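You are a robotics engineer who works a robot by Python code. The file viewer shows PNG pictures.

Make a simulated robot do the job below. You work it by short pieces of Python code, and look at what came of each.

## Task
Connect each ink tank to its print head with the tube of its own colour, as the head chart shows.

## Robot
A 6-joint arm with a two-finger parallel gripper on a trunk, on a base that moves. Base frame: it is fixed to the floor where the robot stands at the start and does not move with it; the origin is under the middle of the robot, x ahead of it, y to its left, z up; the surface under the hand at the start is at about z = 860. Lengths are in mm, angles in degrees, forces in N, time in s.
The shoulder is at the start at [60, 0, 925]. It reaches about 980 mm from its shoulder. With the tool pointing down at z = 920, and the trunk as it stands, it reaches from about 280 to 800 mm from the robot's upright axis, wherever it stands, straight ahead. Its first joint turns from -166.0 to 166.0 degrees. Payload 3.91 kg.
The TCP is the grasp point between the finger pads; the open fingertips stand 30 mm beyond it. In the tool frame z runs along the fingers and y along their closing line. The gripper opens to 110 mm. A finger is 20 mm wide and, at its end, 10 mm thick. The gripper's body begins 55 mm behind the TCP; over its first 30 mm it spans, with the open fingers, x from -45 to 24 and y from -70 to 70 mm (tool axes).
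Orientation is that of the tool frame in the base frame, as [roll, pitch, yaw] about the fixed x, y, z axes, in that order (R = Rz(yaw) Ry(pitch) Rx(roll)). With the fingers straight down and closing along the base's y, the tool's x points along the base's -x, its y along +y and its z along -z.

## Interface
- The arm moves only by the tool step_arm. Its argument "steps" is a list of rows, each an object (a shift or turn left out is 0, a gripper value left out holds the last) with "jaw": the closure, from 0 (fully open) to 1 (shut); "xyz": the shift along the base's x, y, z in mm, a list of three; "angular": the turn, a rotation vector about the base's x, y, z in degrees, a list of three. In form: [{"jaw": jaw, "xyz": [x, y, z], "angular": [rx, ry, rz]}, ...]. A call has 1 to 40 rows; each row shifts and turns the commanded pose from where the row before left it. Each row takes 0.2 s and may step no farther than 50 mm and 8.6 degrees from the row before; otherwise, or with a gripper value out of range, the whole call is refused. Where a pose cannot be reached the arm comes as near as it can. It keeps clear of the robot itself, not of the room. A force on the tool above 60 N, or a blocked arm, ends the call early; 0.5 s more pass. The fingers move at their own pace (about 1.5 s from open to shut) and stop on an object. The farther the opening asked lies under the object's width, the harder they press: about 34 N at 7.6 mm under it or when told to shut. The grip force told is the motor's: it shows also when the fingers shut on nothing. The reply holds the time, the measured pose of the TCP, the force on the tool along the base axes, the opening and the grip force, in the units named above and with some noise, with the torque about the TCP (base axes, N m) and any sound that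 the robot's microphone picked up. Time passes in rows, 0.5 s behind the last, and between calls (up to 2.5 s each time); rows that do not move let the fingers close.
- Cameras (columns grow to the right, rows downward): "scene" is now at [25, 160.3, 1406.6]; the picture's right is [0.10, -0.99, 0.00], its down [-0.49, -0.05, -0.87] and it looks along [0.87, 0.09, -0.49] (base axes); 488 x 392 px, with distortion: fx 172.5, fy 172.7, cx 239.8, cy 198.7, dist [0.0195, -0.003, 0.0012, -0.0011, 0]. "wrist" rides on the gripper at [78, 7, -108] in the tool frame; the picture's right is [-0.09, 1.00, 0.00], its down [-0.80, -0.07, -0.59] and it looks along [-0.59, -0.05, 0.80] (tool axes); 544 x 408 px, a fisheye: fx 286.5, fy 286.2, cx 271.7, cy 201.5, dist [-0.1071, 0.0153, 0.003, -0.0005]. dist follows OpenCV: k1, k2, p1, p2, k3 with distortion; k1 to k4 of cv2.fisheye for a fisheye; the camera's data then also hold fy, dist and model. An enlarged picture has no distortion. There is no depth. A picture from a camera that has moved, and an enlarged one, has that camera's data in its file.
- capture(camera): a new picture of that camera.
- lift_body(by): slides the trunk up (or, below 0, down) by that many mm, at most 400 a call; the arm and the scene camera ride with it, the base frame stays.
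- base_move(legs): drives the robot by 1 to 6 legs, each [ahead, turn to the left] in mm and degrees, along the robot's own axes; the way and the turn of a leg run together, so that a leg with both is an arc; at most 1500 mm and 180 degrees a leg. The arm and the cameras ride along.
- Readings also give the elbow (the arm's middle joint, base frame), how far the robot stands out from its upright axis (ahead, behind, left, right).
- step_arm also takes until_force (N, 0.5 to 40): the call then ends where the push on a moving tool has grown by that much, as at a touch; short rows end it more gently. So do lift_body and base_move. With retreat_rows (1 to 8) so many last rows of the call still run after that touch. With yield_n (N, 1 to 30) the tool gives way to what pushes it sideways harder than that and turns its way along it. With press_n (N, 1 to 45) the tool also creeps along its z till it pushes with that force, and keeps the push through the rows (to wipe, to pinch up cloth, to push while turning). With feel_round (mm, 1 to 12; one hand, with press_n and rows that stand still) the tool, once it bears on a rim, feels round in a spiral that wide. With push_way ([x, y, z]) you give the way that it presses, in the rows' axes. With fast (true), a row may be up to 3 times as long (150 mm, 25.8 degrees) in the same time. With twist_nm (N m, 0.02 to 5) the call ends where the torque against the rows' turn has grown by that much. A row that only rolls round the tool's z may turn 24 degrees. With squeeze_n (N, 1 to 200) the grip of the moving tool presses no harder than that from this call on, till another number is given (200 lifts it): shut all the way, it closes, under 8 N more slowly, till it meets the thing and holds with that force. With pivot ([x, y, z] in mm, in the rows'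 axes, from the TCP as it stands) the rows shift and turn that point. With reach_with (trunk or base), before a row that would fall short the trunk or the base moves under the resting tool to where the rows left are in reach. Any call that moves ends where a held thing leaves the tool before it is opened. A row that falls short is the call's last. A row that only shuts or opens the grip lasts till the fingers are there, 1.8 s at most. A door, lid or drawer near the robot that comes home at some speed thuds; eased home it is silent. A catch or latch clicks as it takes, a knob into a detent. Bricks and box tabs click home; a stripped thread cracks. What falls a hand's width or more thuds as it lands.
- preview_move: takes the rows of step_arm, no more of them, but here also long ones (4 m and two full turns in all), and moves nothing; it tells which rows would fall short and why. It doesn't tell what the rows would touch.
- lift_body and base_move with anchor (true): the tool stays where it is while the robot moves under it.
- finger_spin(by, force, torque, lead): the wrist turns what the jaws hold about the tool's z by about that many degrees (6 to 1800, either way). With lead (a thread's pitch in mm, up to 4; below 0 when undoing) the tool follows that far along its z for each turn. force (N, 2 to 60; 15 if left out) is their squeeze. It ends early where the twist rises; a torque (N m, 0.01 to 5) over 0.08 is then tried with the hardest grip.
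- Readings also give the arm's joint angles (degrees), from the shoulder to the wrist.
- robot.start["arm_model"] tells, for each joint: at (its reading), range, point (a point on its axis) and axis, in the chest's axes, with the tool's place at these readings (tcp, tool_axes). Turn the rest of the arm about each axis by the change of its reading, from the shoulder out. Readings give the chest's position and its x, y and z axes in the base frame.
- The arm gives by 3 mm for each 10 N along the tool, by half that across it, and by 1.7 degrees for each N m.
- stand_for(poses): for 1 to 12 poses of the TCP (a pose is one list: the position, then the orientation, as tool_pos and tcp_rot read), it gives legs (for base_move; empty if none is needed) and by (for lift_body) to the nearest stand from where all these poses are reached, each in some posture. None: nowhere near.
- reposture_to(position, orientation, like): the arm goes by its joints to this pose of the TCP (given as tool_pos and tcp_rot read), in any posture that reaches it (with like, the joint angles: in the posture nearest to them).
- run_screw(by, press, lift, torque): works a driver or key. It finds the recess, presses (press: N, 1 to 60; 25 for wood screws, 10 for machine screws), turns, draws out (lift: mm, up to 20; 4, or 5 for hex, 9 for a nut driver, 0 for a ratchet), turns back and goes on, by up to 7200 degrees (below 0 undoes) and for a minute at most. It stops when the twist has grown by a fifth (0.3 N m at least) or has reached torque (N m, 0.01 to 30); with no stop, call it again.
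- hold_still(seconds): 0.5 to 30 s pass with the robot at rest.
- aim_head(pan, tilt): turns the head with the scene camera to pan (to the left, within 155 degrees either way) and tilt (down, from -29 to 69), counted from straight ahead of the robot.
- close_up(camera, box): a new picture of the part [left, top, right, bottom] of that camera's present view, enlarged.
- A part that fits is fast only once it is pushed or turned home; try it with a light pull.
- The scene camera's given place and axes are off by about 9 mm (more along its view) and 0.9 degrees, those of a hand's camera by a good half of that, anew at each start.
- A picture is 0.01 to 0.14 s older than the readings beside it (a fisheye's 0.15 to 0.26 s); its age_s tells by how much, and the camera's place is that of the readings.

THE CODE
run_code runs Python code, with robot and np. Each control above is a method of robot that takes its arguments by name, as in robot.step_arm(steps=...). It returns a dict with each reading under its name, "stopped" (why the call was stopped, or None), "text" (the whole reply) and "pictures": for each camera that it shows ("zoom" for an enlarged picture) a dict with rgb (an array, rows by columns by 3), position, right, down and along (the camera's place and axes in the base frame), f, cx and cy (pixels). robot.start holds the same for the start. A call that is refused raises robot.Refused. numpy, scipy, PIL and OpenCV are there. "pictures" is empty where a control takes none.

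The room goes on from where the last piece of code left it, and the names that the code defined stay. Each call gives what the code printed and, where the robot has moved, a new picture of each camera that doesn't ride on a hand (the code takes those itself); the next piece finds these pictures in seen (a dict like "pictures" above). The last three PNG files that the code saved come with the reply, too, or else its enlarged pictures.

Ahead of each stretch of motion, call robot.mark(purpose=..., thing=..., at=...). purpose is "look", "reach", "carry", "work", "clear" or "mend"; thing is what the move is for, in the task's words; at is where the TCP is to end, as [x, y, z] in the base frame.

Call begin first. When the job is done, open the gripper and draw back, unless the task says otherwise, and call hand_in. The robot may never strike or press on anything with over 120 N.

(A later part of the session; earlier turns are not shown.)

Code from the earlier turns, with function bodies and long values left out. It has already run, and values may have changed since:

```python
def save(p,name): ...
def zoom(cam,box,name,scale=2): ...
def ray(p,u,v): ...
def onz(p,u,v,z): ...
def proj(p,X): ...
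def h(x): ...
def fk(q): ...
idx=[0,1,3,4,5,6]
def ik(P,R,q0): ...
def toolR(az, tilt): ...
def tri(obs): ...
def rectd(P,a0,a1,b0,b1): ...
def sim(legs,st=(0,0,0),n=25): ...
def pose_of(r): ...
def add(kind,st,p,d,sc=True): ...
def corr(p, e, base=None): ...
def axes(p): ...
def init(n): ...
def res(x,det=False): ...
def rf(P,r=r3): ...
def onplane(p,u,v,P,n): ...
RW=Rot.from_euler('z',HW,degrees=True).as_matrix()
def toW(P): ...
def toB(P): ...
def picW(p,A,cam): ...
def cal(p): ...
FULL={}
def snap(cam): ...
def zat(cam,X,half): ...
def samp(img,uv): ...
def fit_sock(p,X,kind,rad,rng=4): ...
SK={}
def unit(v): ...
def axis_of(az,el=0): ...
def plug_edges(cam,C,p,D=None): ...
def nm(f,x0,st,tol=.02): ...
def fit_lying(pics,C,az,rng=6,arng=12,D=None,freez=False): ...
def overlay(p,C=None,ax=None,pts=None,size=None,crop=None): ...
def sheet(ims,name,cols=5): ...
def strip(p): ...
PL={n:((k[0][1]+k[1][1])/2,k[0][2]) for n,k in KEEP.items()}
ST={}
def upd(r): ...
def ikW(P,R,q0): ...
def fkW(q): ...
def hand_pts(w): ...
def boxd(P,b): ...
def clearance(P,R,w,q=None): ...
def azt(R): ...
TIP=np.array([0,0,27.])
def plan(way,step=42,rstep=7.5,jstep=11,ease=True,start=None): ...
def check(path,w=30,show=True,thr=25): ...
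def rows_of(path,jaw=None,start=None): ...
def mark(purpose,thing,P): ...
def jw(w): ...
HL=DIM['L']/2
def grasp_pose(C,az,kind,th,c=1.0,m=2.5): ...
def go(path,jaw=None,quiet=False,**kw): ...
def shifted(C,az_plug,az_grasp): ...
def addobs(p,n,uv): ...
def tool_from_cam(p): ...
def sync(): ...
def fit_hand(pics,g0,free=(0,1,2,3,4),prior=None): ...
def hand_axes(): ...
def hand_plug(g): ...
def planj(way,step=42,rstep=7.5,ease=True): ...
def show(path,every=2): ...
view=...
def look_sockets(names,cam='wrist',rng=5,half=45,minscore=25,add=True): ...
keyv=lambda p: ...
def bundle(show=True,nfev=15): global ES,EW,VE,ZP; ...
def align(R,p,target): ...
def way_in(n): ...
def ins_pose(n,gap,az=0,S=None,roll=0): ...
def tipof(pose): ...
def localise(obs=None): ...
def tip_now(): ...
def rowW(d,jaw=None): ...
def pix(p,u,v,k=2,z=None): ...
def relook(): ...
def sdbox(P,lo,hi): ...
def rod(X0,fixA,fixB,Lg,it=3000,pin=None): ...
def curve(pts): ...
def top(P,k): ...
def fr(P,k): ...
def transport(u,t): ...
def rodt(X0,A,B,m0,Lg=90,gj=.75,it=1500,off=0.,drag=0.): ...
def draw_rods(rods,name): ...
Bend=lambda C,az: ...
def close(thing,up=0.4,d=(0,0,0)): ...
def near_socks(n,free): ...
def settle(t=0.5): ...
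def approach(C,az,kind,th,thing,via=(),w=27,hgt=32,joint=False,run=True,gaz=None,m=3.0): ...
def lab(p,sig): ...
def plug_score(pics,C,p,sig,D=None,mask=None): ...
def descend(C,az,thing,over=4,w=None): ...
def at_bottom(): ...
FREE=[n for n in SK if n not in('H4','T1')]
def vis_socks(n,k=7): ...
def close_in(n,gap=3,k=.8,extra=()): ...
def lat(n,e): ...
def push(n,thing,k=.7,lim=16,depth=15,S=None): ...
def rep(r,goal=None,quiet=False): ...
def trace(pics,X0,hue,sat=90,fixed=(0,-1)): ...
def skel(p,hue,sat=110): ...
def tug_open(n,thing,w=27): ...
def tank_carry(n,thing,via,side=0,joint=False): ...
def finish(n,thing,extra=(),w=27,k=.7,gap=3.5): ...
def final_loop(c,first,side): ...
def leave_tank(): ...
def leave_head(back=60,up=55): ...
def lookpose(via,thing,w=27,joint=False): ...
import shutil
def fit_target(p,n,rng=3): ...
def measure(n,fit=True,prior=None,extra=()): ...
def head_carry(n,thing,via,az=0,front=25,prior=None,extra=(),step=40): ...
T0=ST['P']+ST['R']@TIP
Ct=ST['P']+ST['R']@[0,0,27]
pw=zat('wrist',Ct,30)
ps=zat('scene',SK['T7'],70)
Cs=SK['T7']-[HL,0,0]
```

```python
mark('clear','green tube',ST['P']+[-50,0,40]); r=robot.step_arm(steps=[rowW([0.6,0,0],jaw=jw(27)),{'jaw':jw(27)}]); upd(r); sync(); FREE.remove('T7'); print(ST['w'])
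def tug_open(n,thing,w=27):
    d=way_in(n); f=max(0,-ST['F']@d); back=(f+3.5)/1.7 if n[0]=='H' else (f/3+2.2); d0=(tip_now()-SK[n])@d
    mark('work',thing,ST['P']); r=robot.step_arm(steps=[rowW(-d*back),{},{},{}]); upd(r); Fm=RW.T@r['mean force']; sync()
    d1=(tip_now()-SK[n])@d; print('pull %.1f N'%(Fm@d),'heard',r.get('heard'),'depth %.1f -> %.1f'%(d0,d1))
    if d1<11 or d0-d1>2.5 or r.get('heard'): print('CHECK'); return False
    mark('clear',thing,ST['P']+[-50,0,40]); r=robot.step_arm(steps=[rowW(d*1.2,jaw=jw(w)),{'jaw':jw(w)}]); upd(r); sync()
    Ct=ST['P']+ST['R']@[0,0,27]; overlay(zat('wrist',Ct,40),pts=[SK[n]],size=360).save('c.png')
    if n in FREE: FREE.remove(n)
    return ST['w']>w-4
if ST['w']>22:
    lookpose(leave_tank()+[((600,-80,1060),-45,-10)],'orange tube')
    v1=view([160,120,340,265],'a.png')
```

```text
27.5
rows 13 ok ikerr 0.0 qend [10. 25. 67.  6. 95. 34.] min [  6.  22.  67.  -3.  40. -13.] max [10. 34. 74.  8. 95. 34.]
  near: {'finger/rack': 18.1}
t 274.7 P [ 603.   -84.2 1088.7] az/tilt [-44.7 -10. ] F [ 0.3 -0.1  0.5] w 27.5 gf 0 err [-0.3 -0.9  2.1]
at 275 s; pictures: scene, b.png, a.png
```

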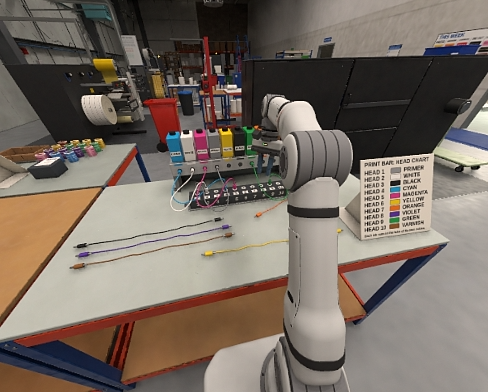

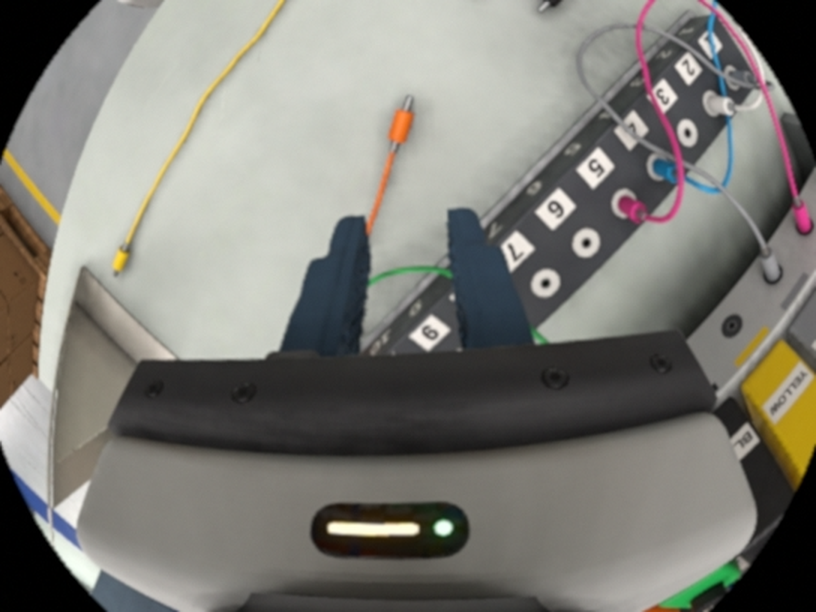

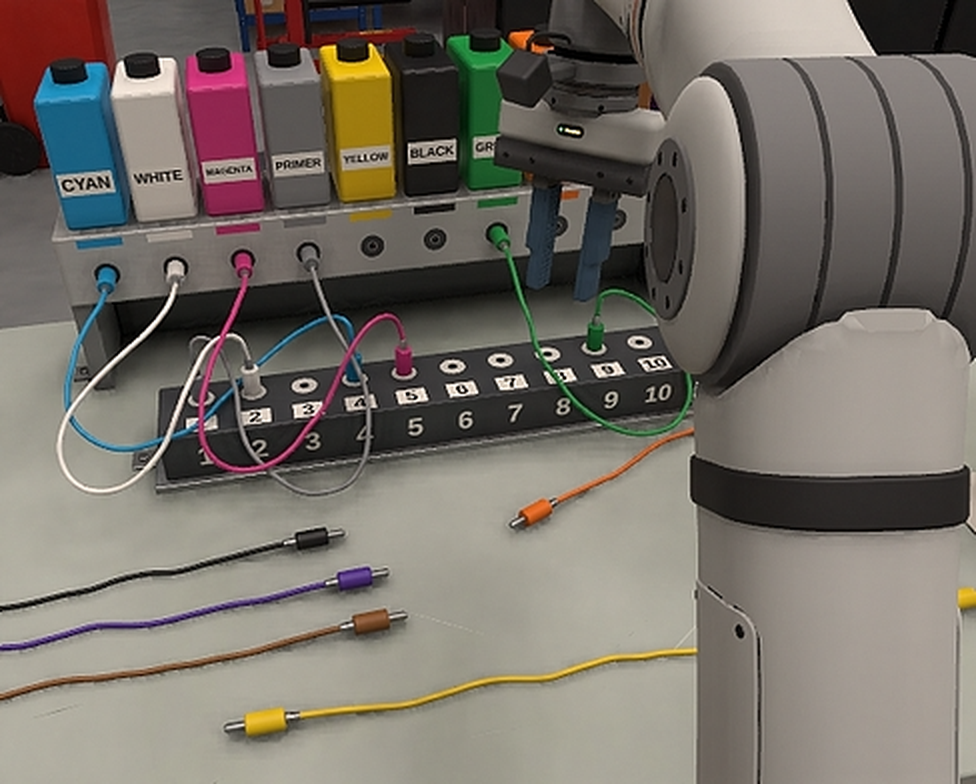

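```python
sync(); C=pix(FULL['wrist'],401,126,1.5); pw=zat('wrist',C,45); c,a,s=fit_lying([pw],C,112,4,12); print(c,a,s)
pw=approach(c,a,'up',34,'orange tube',w=29,gaz=a-9,m=5)
```

```text
[572.72 -61.39 867.75] 114.29339896728656 4.837139637806477
rows 7 ok ikerr 0.0 qend [18. 31. 89. 28. 82. 46.] min [10. 26. 68.  7. 82. 36.] max [18. 31. 89. 28. 95. 46.]
  near: {}
  at grasp {'finger/table': 1.0, 'body/bar': 16.3}
t 277.3 P [575.9 -79.3 923.6] az/tilt [-74.9 -34.1] F [ 0.2 -0.   0. ] w 29.3 gf 0 err [-1.8 -1.5 -0.3]
plug [572.68 -60.42 867.75] 114.4 moved [-0.05  0.97  0.  ] score 4.66
at 278 s; pictures: scene, a.png
```

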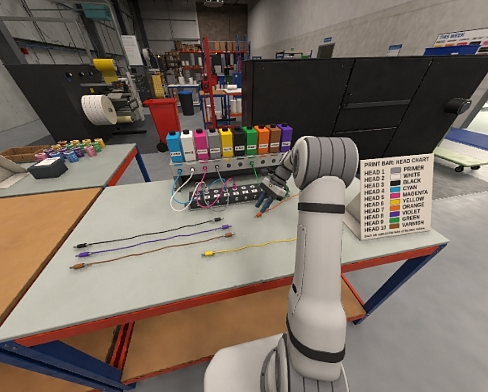

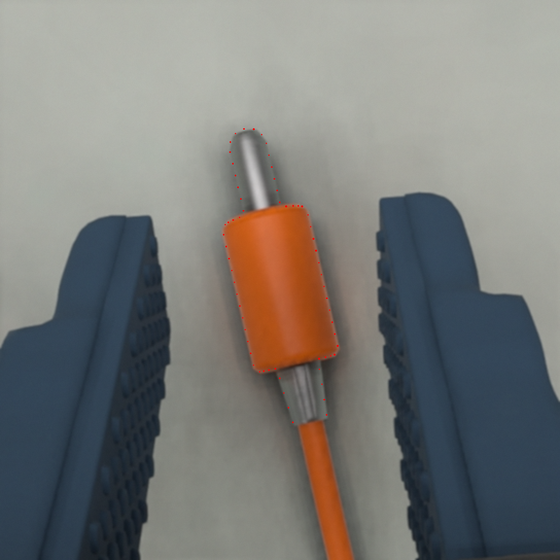

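```python
r=descend(ST['C'],ST['az'],'orange tube'); g0=at_bottom(); close('orange tube',up=0.2)
T0=ST['P']+ST['R']@TIP
e=head_carry('H7','orange tube',[(T0+[-22,0,35],-75,-33),((515,-75,985),),((600,-65,1075),-32,40)],az=-22)
```

```text
['a touch in row 4; it went on from row 10'] [ 0.5 -0.3 -0.1]
lowest corner 861.4 pos err [-0.74 -0.57  1.  ]
plug in hand: along 2.8 up 0.7 y -0.6 az 114.5 score 4.71
t 281.6 P [578.3 -79.5 891.2] az/tilt [-74.8 -34.1] F [0.8 0.1 0.5] w 13.6 gf 33
rows 21 ok ikerr 0.0 qend [ -1.  21. 107. -96.  18. 109.] min [ -3.   2.  92. -96.  18.  45.] max [ 18.  31. 107.  28.  80. 109.]
  near: {'finger/table': 13.6}
[564. -63. 882.] z [-0.15  0.54 -0.83] plug [-0.26  0.97  0.01]
[515. -66. 960.] z [-0.04  0.23 -0.97] plug [-0.35  0.87 -0.36]
[ 535.  -77. 1007.] z [ 0.2  -0.12 -0.97] plug [-0.38  0.58 -0.73]
[ 590.  -62. 1066.] z [ 0.5  -0.32 -0.81] plug [-0.27  0.2  -0.94]
[ 694.  -64. 1027.] z [ 0.74 -0.31 -0.59] plug [-0.04  0.02 -1.  ]
[730. -73. 959.] z [ 0.77 -0.31 -0.56] plug [-0.  0. -1.]
t 286.2 P [710.4 -66.  976.6] az/tilt [-21.9  55.8] F [ 0.3 -0.1 -0.3] w 13.6 gf 34 err [ 0.9 -1.5  2.6]
H7 [-0.2  0.6  0. ] 61 11.38  | H6 [-0.2  0.3  0. ] 67 11.41  | H8 [-0.2  0.9  0. ] 79 11.4  | H10 [-0.2  1.3  0. ] 73 11.42  | T6 [ 0.   0.2 -0.9] 46 11.37  | T5 [ 0.  -0.1 -1. ] 44 11.33  | T10 [ 0.   0.9 -0.9] 47 11.37  | 
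g [ 3.38  0.34  0.16 -0.34 -0.13] 4.11
localised by [-0.95 -0.23  0.37] [-0.18  0.06  0.1 ]
tip - socket [ 1.04 -0.7  15.99]
at 287 s; pictures: scene, a.png, b.png
```

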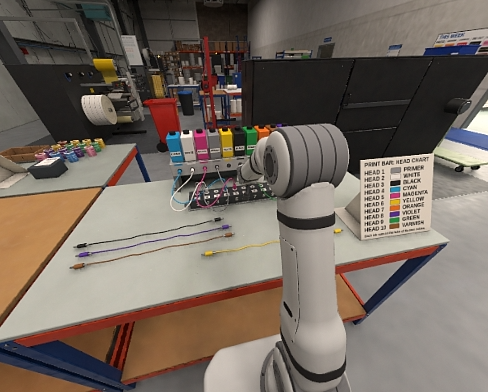

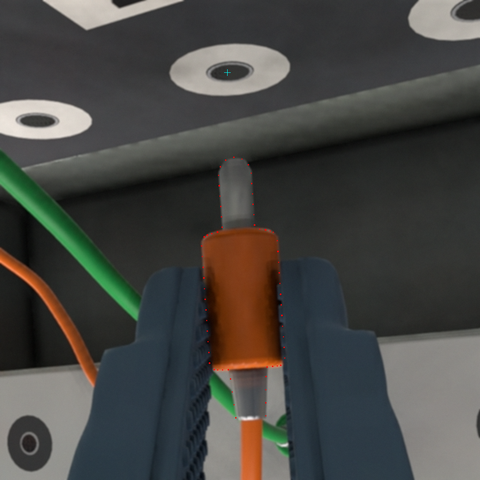

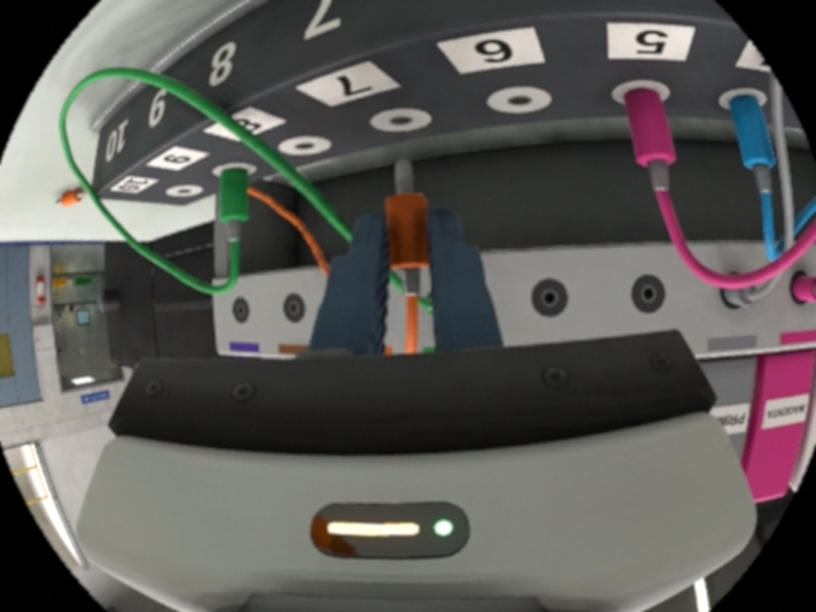

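```python
C=pix(FULL['wrist'],70,198,1.5); print(C)
if finish('H7','orange tube into head 7',extra=['H7'],w=25):
    lookpose(leave_head(55,65)+[((690,-330,1030),-58,34)],'orange tube',joint=True)
```

```text
[ 714.74 -420.06  867.75]
H7 [ 3.4 -3.2  0. ] 53 11.77  | H6 [ 3.4 -2.1  0. ] 73 11.77  | H8 [ 3.2 -4.2  0. ] 88 11.75  | H10 [ 3.2 -6.5  0. ] 78 11.76  | T6 [ 0.  -1.9  0.8] 42 11.38  | T5 [ 0.  -1.9  0.7] 36 11.37  | T10 [ 0.  -2.   0.9] 47 11.41  | 
localised by [-0.32  1.62 -1.12] [-0.08  0.13  0.08]
tip - socket [ 1.25 -0.49  2.06]
t 290.6 P [708.3 -65.2 946.3] az/tilt [-22.2  57. ] F [ 0.3 -0.1 14.6] w 13.6 gf 34 err [-1.6 -0.3  9.2] {'heard': 'snap'}
F [ 0.3 -0.1 14.6] heard snap 
tip - socket [ -0.72  -1.39 -13.84]
pull 5.3 N heard None depth 13.8 -> 14.6
rows 13 ok ikerr 0.0 qend [ 20.  30.  71. -24.  54.  47.] min [  -3.   12.   71. -103.   19.   47.] max [ 20.  30. 111. -24.  54. 117.]
  near: {'finger/bar': 15.1}
t 295.4 P [ 682.9 -317.5 1049.4] az/tilt [-57.8  33.9] F [-0.1 -0.9 -0.1] w 26.7 gf 0 err [ 0.9 -0.3 -3. ]
at 296 s; pictures: scene, a.png, c.png, b.png
```

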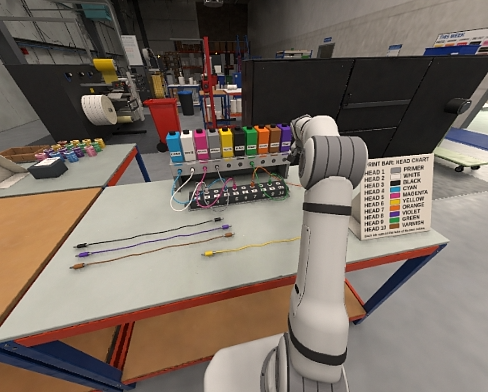

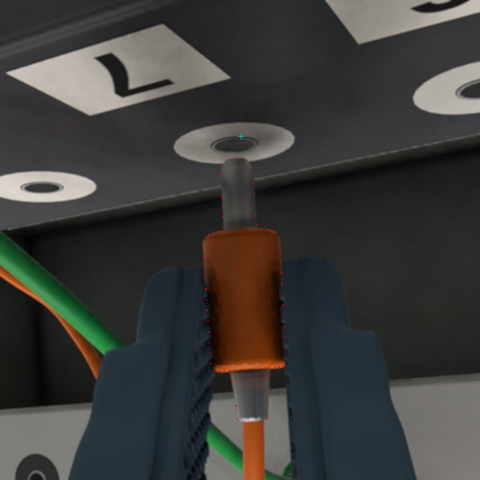

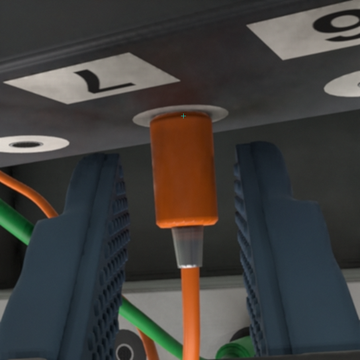

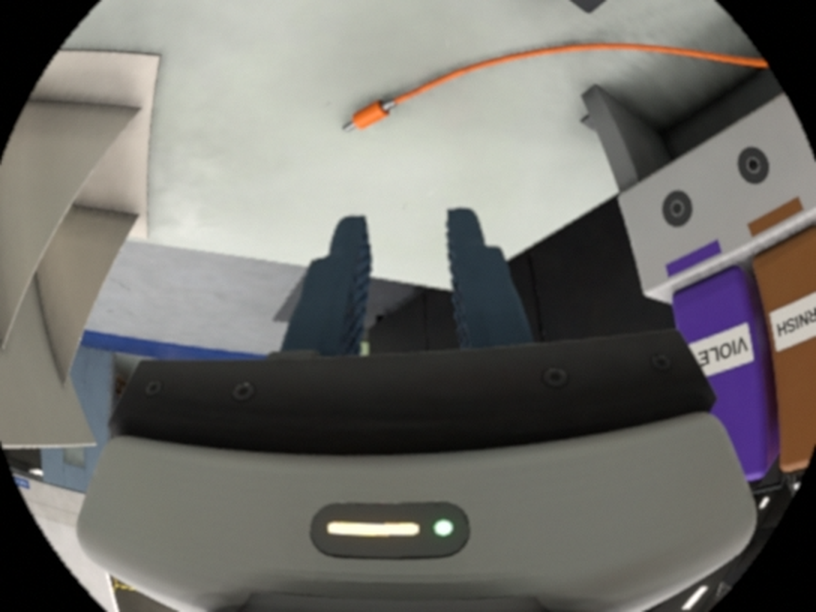

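```python
sync(); snap('scene'); C=pix(FULL['wrist'],369,115,1.5); pw=zat('wrist',C,45); c,a,s=fit_lying([pw],C,-115,4,24); print(c,a,s)
for th in (37,):
  for ga in (a,a+12,a+22,a+30):
    G=grasp_pose(shifted(c,a,ga),ga,'down',th); R=toolR(*G[1:]); q,e=ikW(G[0]-R@TIP,R,[22,45,0,60,-30,60,90]); q2,e2=ikW(G[0]+[0,0,32]-R@TIP,R,q); print(th,round(ga),q,q2[3],round(e,1),round(e2,1),{k:round(float(v),1) for k,v in clearance(G[0]-R@TIP,R,30,q).items() if v<35})
v1=view([215,150,300,215],'a.png')
```

```text
[ 716.2  -422.86  867.75] -116.05453018916693 4.89789487612553
37 -116 [ 21.56  75.     0.    11.22 -37.21  93.19  90.57] 11.216647593800305 9.6 13.8 {'finger/table': 1.0, 'body/rack': 27.6, 'body/legR': 28.7, 'wrist/rack': 7.3, 'camera/bar': 25.4, 'camera/rack': 30.4, 'camera/legR': 33.7, 'arm/rack': 14.1}
37 -104 [ 21.7   64.1    0.    33.28 -37.32  78.93  87.63] 27.861576544626445 0.0 0.0 {'finger/table': 1.0, 'body/rack': 31.0, 'camera/bar': 11.4, 'arm/rack': 28.4}
37 -94 [ 22.14  57.33   0.    46.78 -38.05  67.35  83.43] 43.56496600725127 0.0 0.0 {'finger/table': 1.0, 'camera/bar': 3.1}
37 -86 [ 22.74  53.47   0.    54.32 -38.3   59.34  78.71] 51.62675875492301 0.0 0.0 {'finger/table': 1.0, 'camera/bar': 2.5}
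at 296 s; pictures: a.png
```

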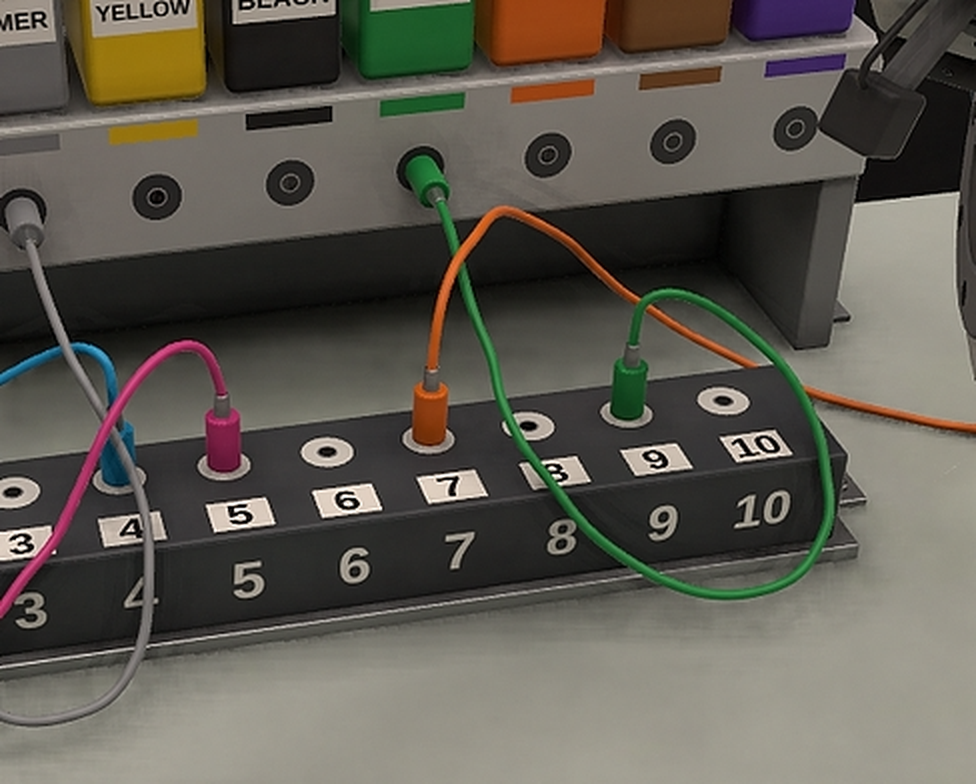

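```python
pw=approach(c,a,'down',36,'orange tube',w=31,gaz=a+16,m=3.5); shutil.copy('a.png','c.png')
if np.linalg.norm(ST['C']-c)<6:
    r=descend(ST['C'],ST['az'],'orange tube',w=28); g0=at_bottom(); close('orange tube',up=0.2)
    T0=ST['P']+ST['R']@TIP
    e=tank_carry('T8','orange tube',[(T0+[-12,8,60],-96,36),((640,-330,1200),-58,42),((610,-205,1195),-25,38)],side=-1,joint=True)
```

```text
rows 8 ok ikerr 0.0 qend [ 22.  61.  35. -36.  78.  83.] min [ 20.  31.  35. -36.  54.  50.] max [ 22.  61.  70. -26.  78.  83.]
  near: {}
  at grasp {'finger/table': 1.0, 'camera/bar': 8.9}
t 298.1 P [ 720.  -405.5  924.8] az/tilt [-100.    36.1] F [-0.3 -0.7 -0.4] w 31.0 gf 0 err [0.1 1.5 1.3]
plug [ 717.39 -420.47  867.75] -116.1 moved [1.19 2.4  0.  ] score 4.75
['a touch in row 5; it went on from row 10'] [-0.4 -0.2 -0.3]
lowest corner 861.2 pos err [-1.64 -0.98  0.81]
plug in hand: along 0.9 up 0.7 y -1.3 az -116.0 score 4.67
t 302.6 P [ 720.1 -407.5  892.9] az/tilt [-100.3   36.1] F [ 0.1 -0.2  1. ] w 13.4 gf 34
rows 23 ok ikerr 0.0 qend [ 14.  35.  70.  13.  42. -22.] min [ 14.   6.  41. -37.  40. -23.] max [22. 59. 81. 14. 74. 85.]
  near: {'finger/table': 16.2, 'camera/bar': 14.0}
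t 307.8 P [ 784.5 -160.1 1010.5] az/tilt [-0. 36.] F [-0.   0.3  0. ] w 13.4 gf 34 err [-1.4 -0.4 -2.6]
T10 [ 0.  -0.9  0. ] 45 11.44  | T6 [ 0.  -0.2 -0.2] 41 11.41  | T5 [ 0.  -0.1 -0.2] 46 11.39  | 
target [ 0.  -0.6 -0.2] 100
g [ 1.41  0.53  0.22  0.49 -0.41] 4.01
localised by [ 0.45  0.52 -0.07] [-0.01  0.01  0.04]
tip - socket [-13.38   0.93  -1.58]
at 308 s; pictures: scene, c.png, a.png, b.png
```

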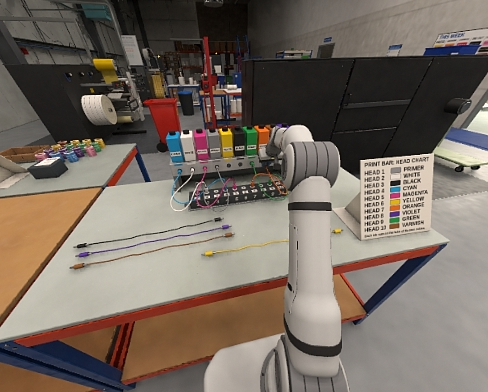

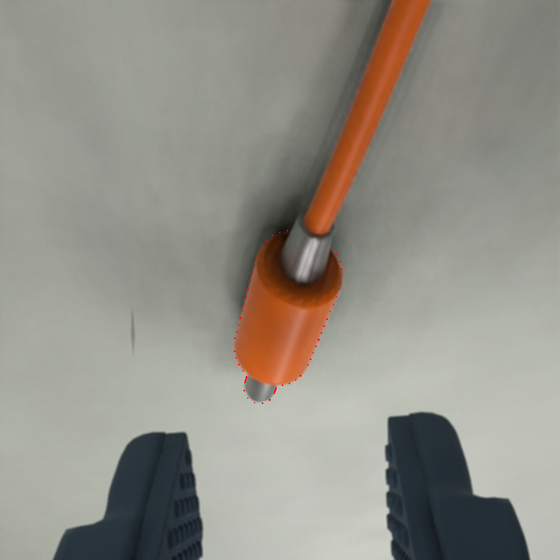

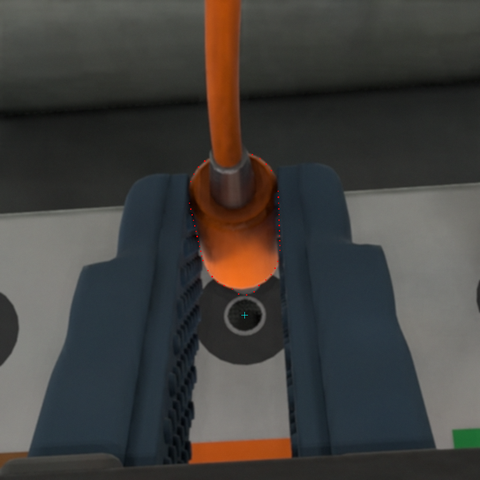

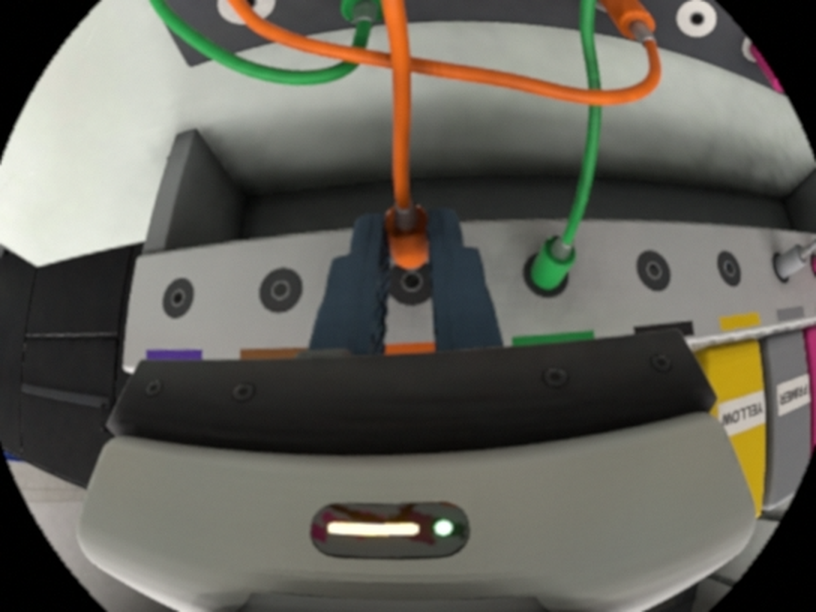

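```python
if finish('T8','orange tube into the orange tank',k=.8,extra=['T9']):
    lookpose(leave_tank()+[((560,70,1075),40,-10)],'black tube')
    v1=view([140,120,320,265],'a.png')
```

```text
T9 [ 0.  -0.3 -0.3] 43 11.38  | T10 [ 0.  -0.3 -0.3] 49 11.39  | T6 [ 0.  -0.9 -0.1] 43 11.34  | T5 [ 0.  -1.2 -0. ] 48 11.31  | 
target [ 0.  -0.5 -0.1] 99
localised by [-0.45  0.44  0.36] [-0.01  0.06 -0.05]
tip - socket [-2.6  -0.06  0.36]
t 312.2 P [ 811.8 -160.2 1014.7] az/tilt [ 0.5 35.1] F [-4.6  0.9  1.8] w 13.4 gf 34 err [-8.9  0.   1.5] STOPPED: stopped in row 11: the force on the tool changed by as much as was asked; the commanded po {'heard': 'snap'}
F [-4.6  0.9  1.8] heard snap stopped in row 11: t
tip - socket [12.2  -0.84  1.96]
pull 3.9 N heard None depth 12.2 -> 12.4
rows 13 ok ikerr 0.0 qend [-11.  19.  74.  -5.  95. -30.] min [-11.  19.  63.  -5.  46. -30.] max [ 15.  37.  75.  12.  95. -19.]
  near: {'finger/rack': 18.4}
t 316.9 P [ 565.    73.9 1101.4] az/tilt [40.4 -9.8] F [-0.8 -0.2  0.1] w 27.5 gf 0 err [ 1.4  0.9 -0.2]
at 317 s; pictures: scene, c.png, b.png, a.png
```

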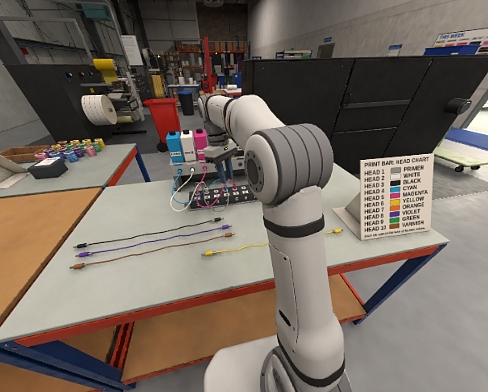

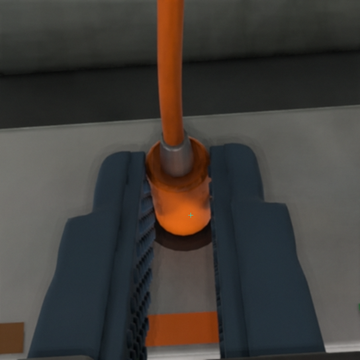

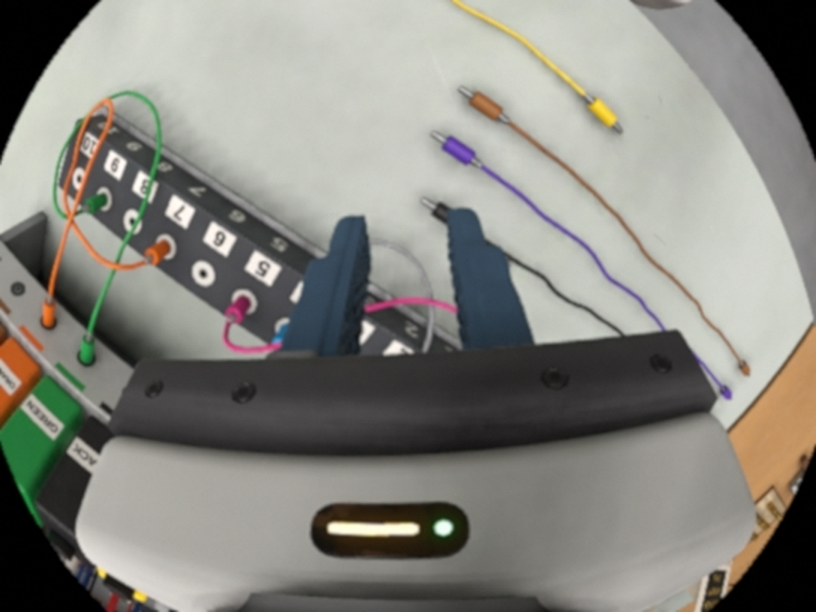

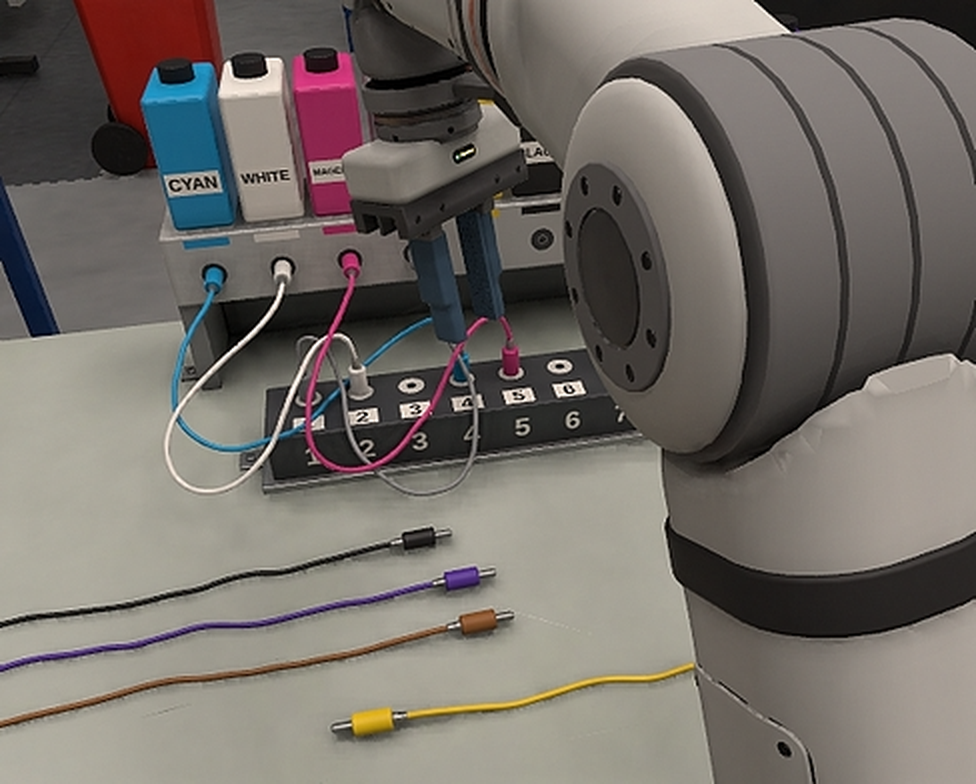

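```python
ps=zat('scene',PL['bkR'][0],80); c,a,s=fit_lying([ps],np.r_[PL['bkR'][0][:2],867.75],-86,4,0); print(c,a,s)
pw=approach(c,a,'up',38,'black tube',w=24,m=5)
```

```text
[581.84 124.19 867.75] -87.37841208979123 3.8208295404911046
rows 10 ok ikerr 0.0 qend [-29.  32.  89. -35.  79. -52.] min [-29.  20.  74. -35.  79. -52.] max [-12.  32.  89.  -6.  95. -32.]
  near: {}
  at grasp {'finger/table': 1.0}
t 319.8 P [579.8 140.5 924.2] az/tilt [ 92.3 -38.2] F [-0.3  0.3  0.2] w 24.4 gf 0 err [-1.2 -2.2  1. ]
plug [583.62 125.73 867.75] -87.3 moved [1.77 1.54 0.  ] score 2.85
at 320 s; pictures: scene, a.png
```

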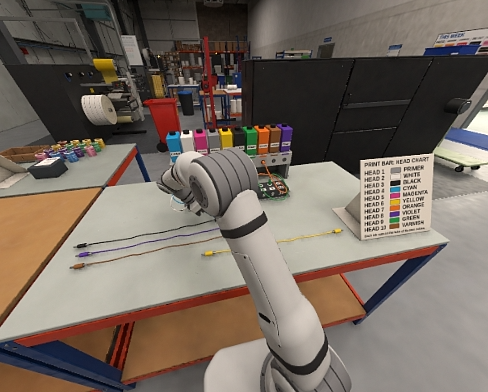

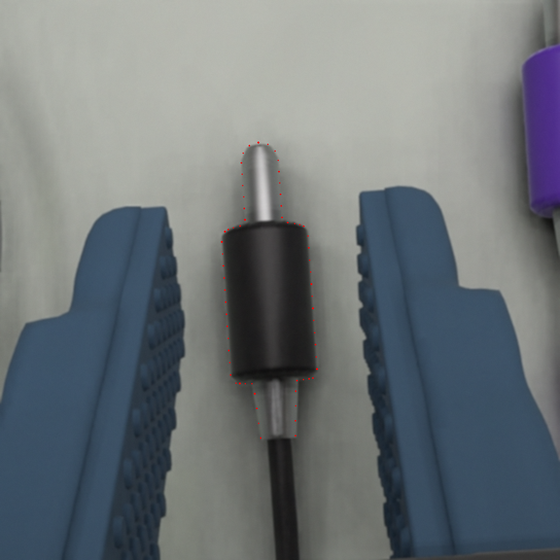

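```python
r=descend(ST['C'],ST['az'],'black tube'); g0=at_bottom(); close('black tube',up=0.2)
T0=ST['P']+ST['R']@TIP
e=head_carry('H3','black tube',[(T0+[-10,-3,50],92,-37),((555,115,1010),),((640,112,1075),-2,44)],az=-5,front=12,prior=[1.2,.4,.3,1,1])
```

```text
['a touch in row 7; it went on from row 10'] [0.3 0.2 0.3]
lowest corner 861.8 pos err [-0.36 -0.01  1.34]
plug in hand: along 4.2 up 0.7 y -1.2 az -87.3 score 2.92
t 324.8 P [580.3 143.1 890.5] az/tilt [ 92.9 -38.3] F [-0.1  0.5  0.4] w 13.2 gf 34
rows 25 ok ikerr 0.0 qend [-16.  21. 104. -73.  16.  85.] min [-29.   5.  90. -73.  16. -53.] max [-16.  33. 104. -24.  80.  85.]
  near: {'finger/table': 16.1}
[579. 125. 885.] z [ 0.02 -0.62 -0.78] plug [ 0.05 -1.    0.01]
[557. 116. 972.] z [ 0.15 -0.48 -0.86] plug [-0.11 -0.98 -0.19]
[ 550.  113. 1005.] z [ 0.33 -0.32 -0.89] plug [-0.26 -0.83 -0.49]
[ 585.  118. 1030.] z [ 0.49 -0.17 -0.85] plug [-0.3  -0.54 -0.78]
[ 625.  111. 1061.] z [ 0.64 -0.06 -0.77] plug [-0.21 -0.16 -0.97]
[ 701.  112. 1028.] z [ 0.75 -0.06 -0.66] plug [-0.05  0.03 -1.  ]
[730. 111. 960.] z [ 0.79 -0.07 -0.62] plug [ 0.  0. -1.]
t 330.4 P [707.5 113.3 975.4] az/tilt [-4.8 52. ] F [ 0.2  0.1 -0.8] w 13.2 gf 34 err [-1.6  0.7 -1.1]
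H3 [ 4.  -0.9  0. ] 58 11.74  | H6 [ 4.5 -4.6  0. ] 87 11.82  | H8 [ 4.6 -7.8  0. ] 85 11.84  | T6 [ 0.  -0.4  1.7] 37 11.4  | T9 [ 0.  -0.9  2.3] 37 11.43  | T10 [ 0.  -1.1  2.1] 27 11.53  | 
g [ 3.93  0.26  0.02 -0.02  0.12] 2.2
localised by [-0.43  0.41 -1.49] [0.12 0.02 0.01]
tip - socket [-1.17  1.19 12.69]
at 332 s; pictures: scene, a.png, b.png
```

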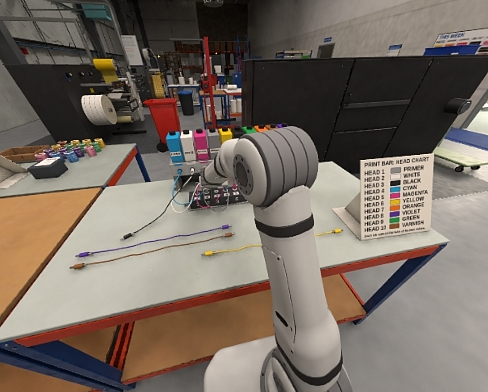

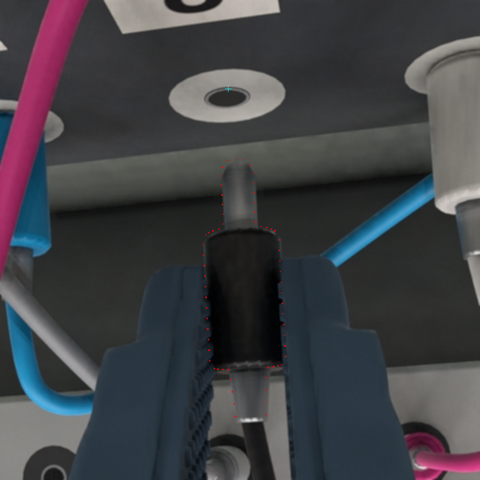

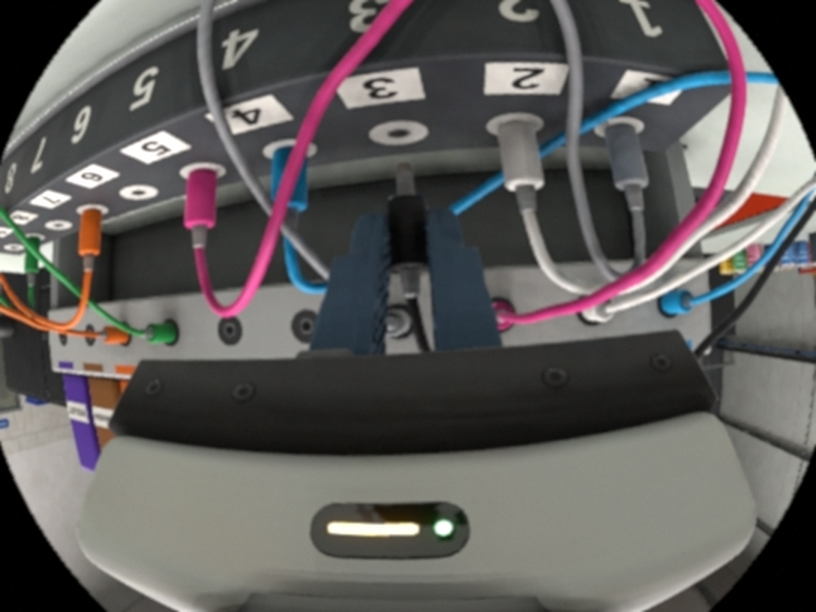

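```python
ok=finish('H3','black tube into head 3',extra=['H3'],w=23); print(ok)
snap('scene'); C=pix(FULL['scene'],126,237,1); ps=zat('scene',C,150); c,a,s=fit_lying([ps],C,125,8,24); print(c,a,s); overlay(ps,c,axis_of(a),size=800).save('b.png')
```

```text
H3 [ 3.4 -0.9  0. ] 51 11.65  | H6 [ 3.6 -3.5  0. ] 83 11.71  | H8 [ 3.8 -5.8  0. ] 73 11.74  | T6 [ 0.  -0.   0.7] 27 11.37  | T9 [0.  0.3 1. ] 38 11.38  | T10 [0.  0.3 1. ] 37 11.37  | 
localised by [-1.06  0.49 -1.02] [-0.12  0.08  0.07]
tip - socket [0.23 0.67 3.22]
t 336.0 P [707.9 112.4 946.8] az/tilt [-5.  52.9] F [ 0.5  0.4 12.1] w 13.2 gf 34 err [-1.2 -0.2  8. ] {'heard': 'snap'}
F [ 0.5  0.4 12.1] heard snap 
tip - socket [  1.45  -0.26 -15.31]
pull 2.5 N heard None depth 15.3 -> 14.7
True
[565.18 487.01 867.75] 121.54980918190616 4.4749655644608355
at 338 s; pictures: scene, a.png, c.png, b.png
```

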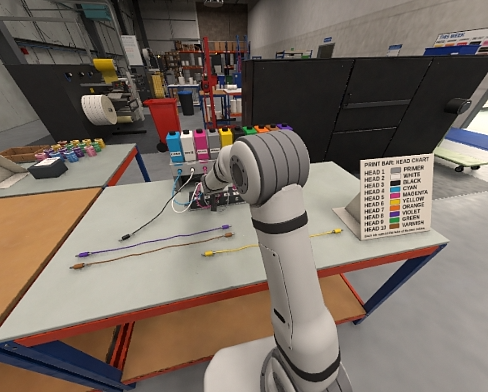

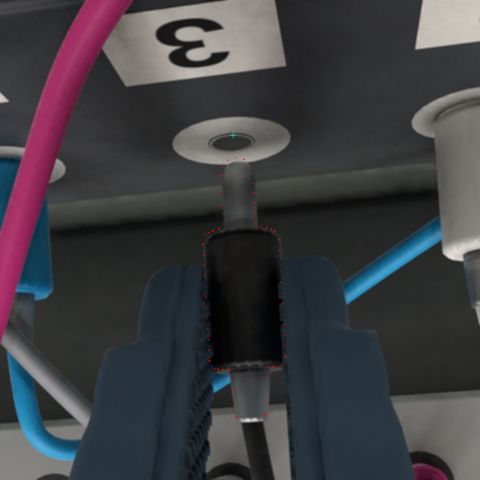

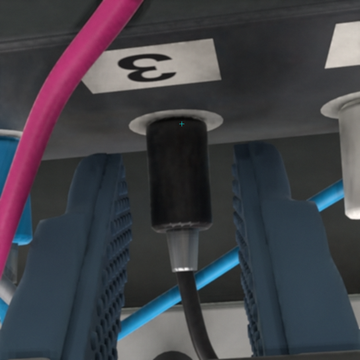

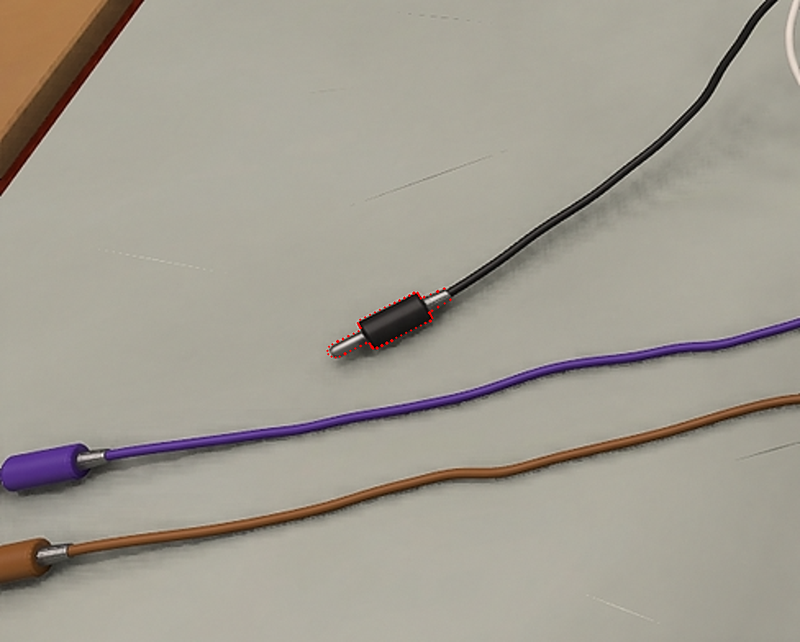

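```python
pw=approach(c,a,'down',37,'black tube',via=leave_head(62,62)+[((600,300,1070),)],w=29,gaz=a-7,m=3.5,joint=True)
snap('scene'); ps=zat('scene',ST['C'],90); sheet([overlay(pw,ST['C'],axis_of(ST['az']),size=480),overlay(ps,ST['C'],axis_of(ST['az']),size=600)],'a.png')
```

```text
rows 22 ok ikerr 0.0 qend [ -34.   45.   66. -140.  -69.   84.] min [ -34.    6.   66. -140.  -69.   70.] max [-16.  45. 112. -57.  20. 100.]
  near: {'finger/bar': 14.8}
  at grasp {'finger/table': 1.0}
t 342.7 P [570.3 471.7 921.1] az/tilt [114.7  37.3] F [ 0.2 -0.  -0.3] w 29.1 gf 0 err [-2.2 -0.3 -2.3]
plug [569.45 484.81 867.75] 121.2 moved [ 4.26 -2.2   0.  ] score 3.03
at 343 s; pictures: scene, a.png
```

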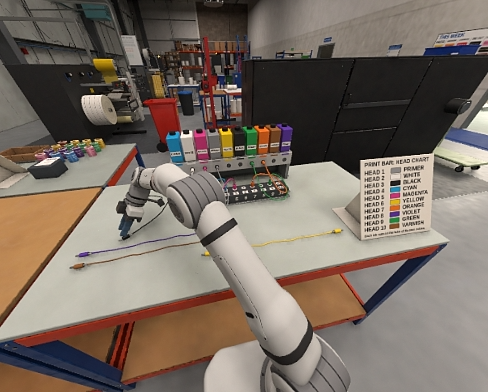

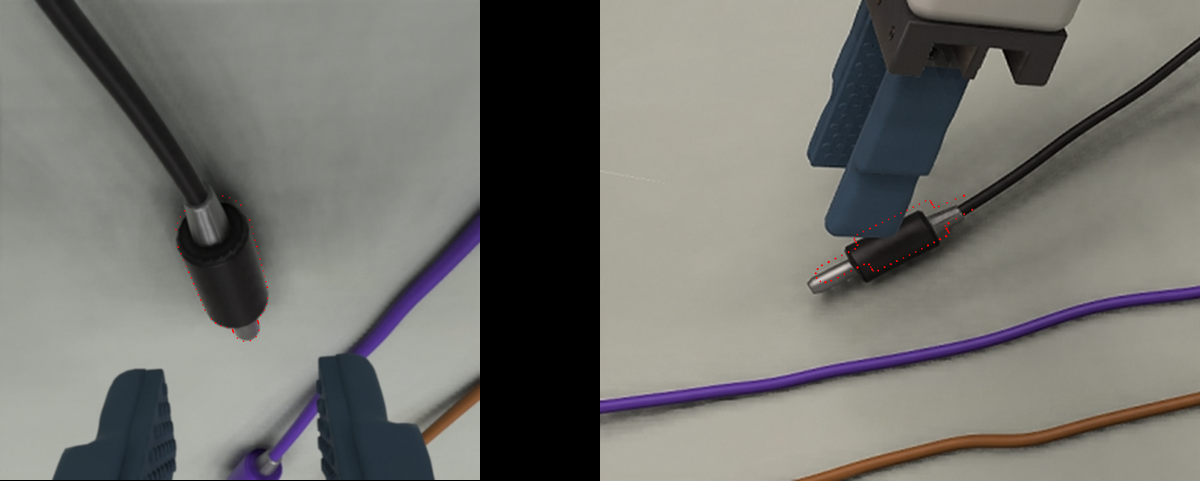

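```python
print(ST['q'])
p=axis_of(ST['az']); Cn=ST['C']+p*((c-ST['C'])@p)*.8; ST['C']=Cn
r=descend(Cn,ST['az'],'black tube',w=26); g0=at_bottom(); shutil.copy('a.png','b.png')
snap('scene'); ps=zat('scene',Cn,60); fp=[ST['P']+ST['R']@[sx,sy*(ST['w']/2+.75),30] for sx in(-10,10) for sy in(-1,1)]
overlay(ps,Cn,axis_of(ST['az']),pts=fp,size=700).save('a.png')
```

```text
[ -33.5   44.7    0.    66.3 -139.8  -68.6   82.9]
['a touch in row 7; it went on from row 10'] [ 0.1 -0.5 -0.1]
lowest corner 860.4 pos err [ 0.6  -0.01 -0.02]
plug in hand: along 1.4 up 0.7 y -0.2 az 121.8 score 3.56
at 346 s; pictures: scene, b.png, a.png
```

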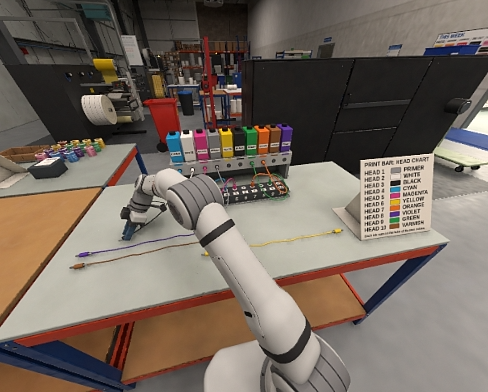

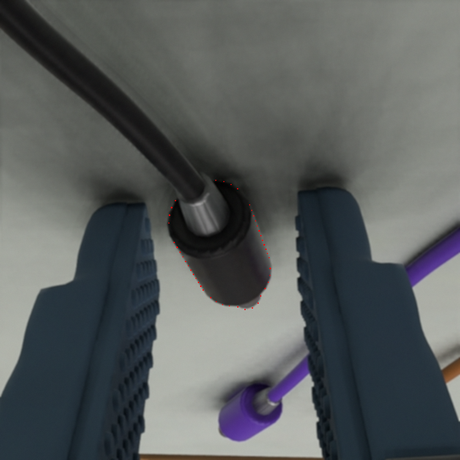

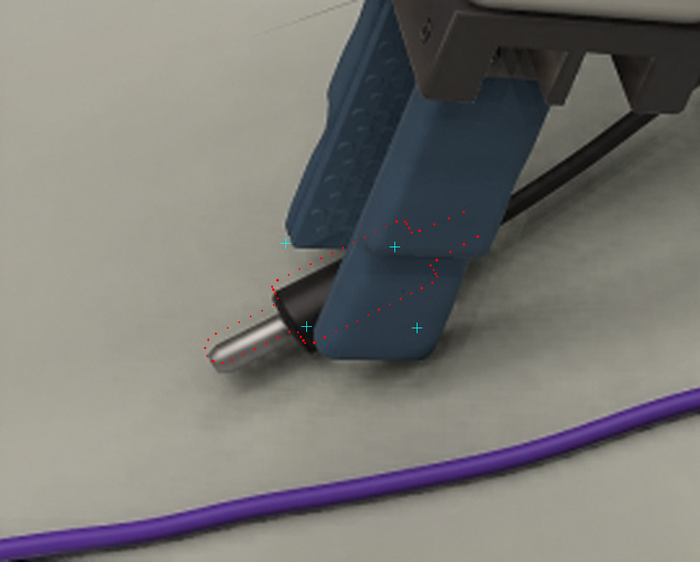

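```python
close('black tube',up=0.2)
T0=ST['P']+ST['R']@TIP; az0,t0_=azt(ST['R'])
pre=ins_pose('T6',13); T=tipof(pre)
path=planj([(T0+[6,-16,55],az0-3,37,ST['q']),((590,250,1080),),(T+[-85,25,60],4,39,[3,25,0,78,3,40,-5]),(T+[-25,0,3],0,37),(T,pre[1])],step=40); ok,m=check(path,14); show(path,3)
print(robot.preview_move(steps=rows_of(path))['text'])
q=ST['q']
for P,R in path[::3]:
    q,e=ikW(P,R,q); print(np.round(q[idx]),end=' ')
```

```text
t 347.4 P [575.  470.5 891.9] az/tilt [114.1  36.7] F [-0.8 -0.1  0.5] w 13.4 gf 34
rows 26 ok ikerr 0.0 qend [ 2. 31. 76.  3. 36. -5.] min [ -33.    1.   67. -141.  -69.  -10.] max [  2.  46. 120.   6.  36.  86.]
  near: {'finger/table': 15.5}
[572. 474. 912.] z [-0.23  0.55 -0.8 ] plug [-0.37  0.93 -0.  ]
[ 566.  448. 1021.] z [-0.05  0.75 -0.66] plug [-0.25  0.95  0.18]
[ 557.  398. 1078.] z [ 0.24  0.85 -0.47] plug [-0.02  0.92  0.38]
[ 567.  315. 1087.] z [ 0.56  0.74 -0.38] plug [0.28 0.84 0.46]
[ 609.  219. 1079.] z [ 0.79  0.47 -0.39] plug [0.58 0.68 0.45]
[ 655.  115. 1074.] z [ 0.86  0.16 -0.48] plug [0.82 0.43 0.36]
[ 676.   27. 1057.] z [ 0.74 -0.02 -0.67] plug [0.97 0.16 0.17]
[ 739.  -22. 1035.] z [ 0.62  0.03 -0.78] plug [1.   0.04 0.03]
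[802. -36. 991.] z [ 0.6 -0.  -0.8] plug [ 1. -0. -0.]
would fall short: row 17, 18, 19 (row 17: the arm can't take that pose from this posture; short by 11.0 mm and 2.0 degrees; another posture of the arm reaches the last pose; with reach_with the robot looks for a place from which the rows are in reach)
[ -33.   46.   67. -140.  -67.   84.] [ -30.   34.   74. -134.  -64.   82.] [ -27.   18.   94. -113.  -49.   68.] [-23.   6. 111. -91. -34.  54.] [-20.   1. 120. -70. -19.  40.] [-15.   2. 117. -48.  -4.  26.] [ -8.   5. 109. -23.  14.   9.] [  1.  15.  92.   6.  35. -10.] [ 2. 28. 80.  3. 34. -5.]
at 347 s; pictures: scene
```

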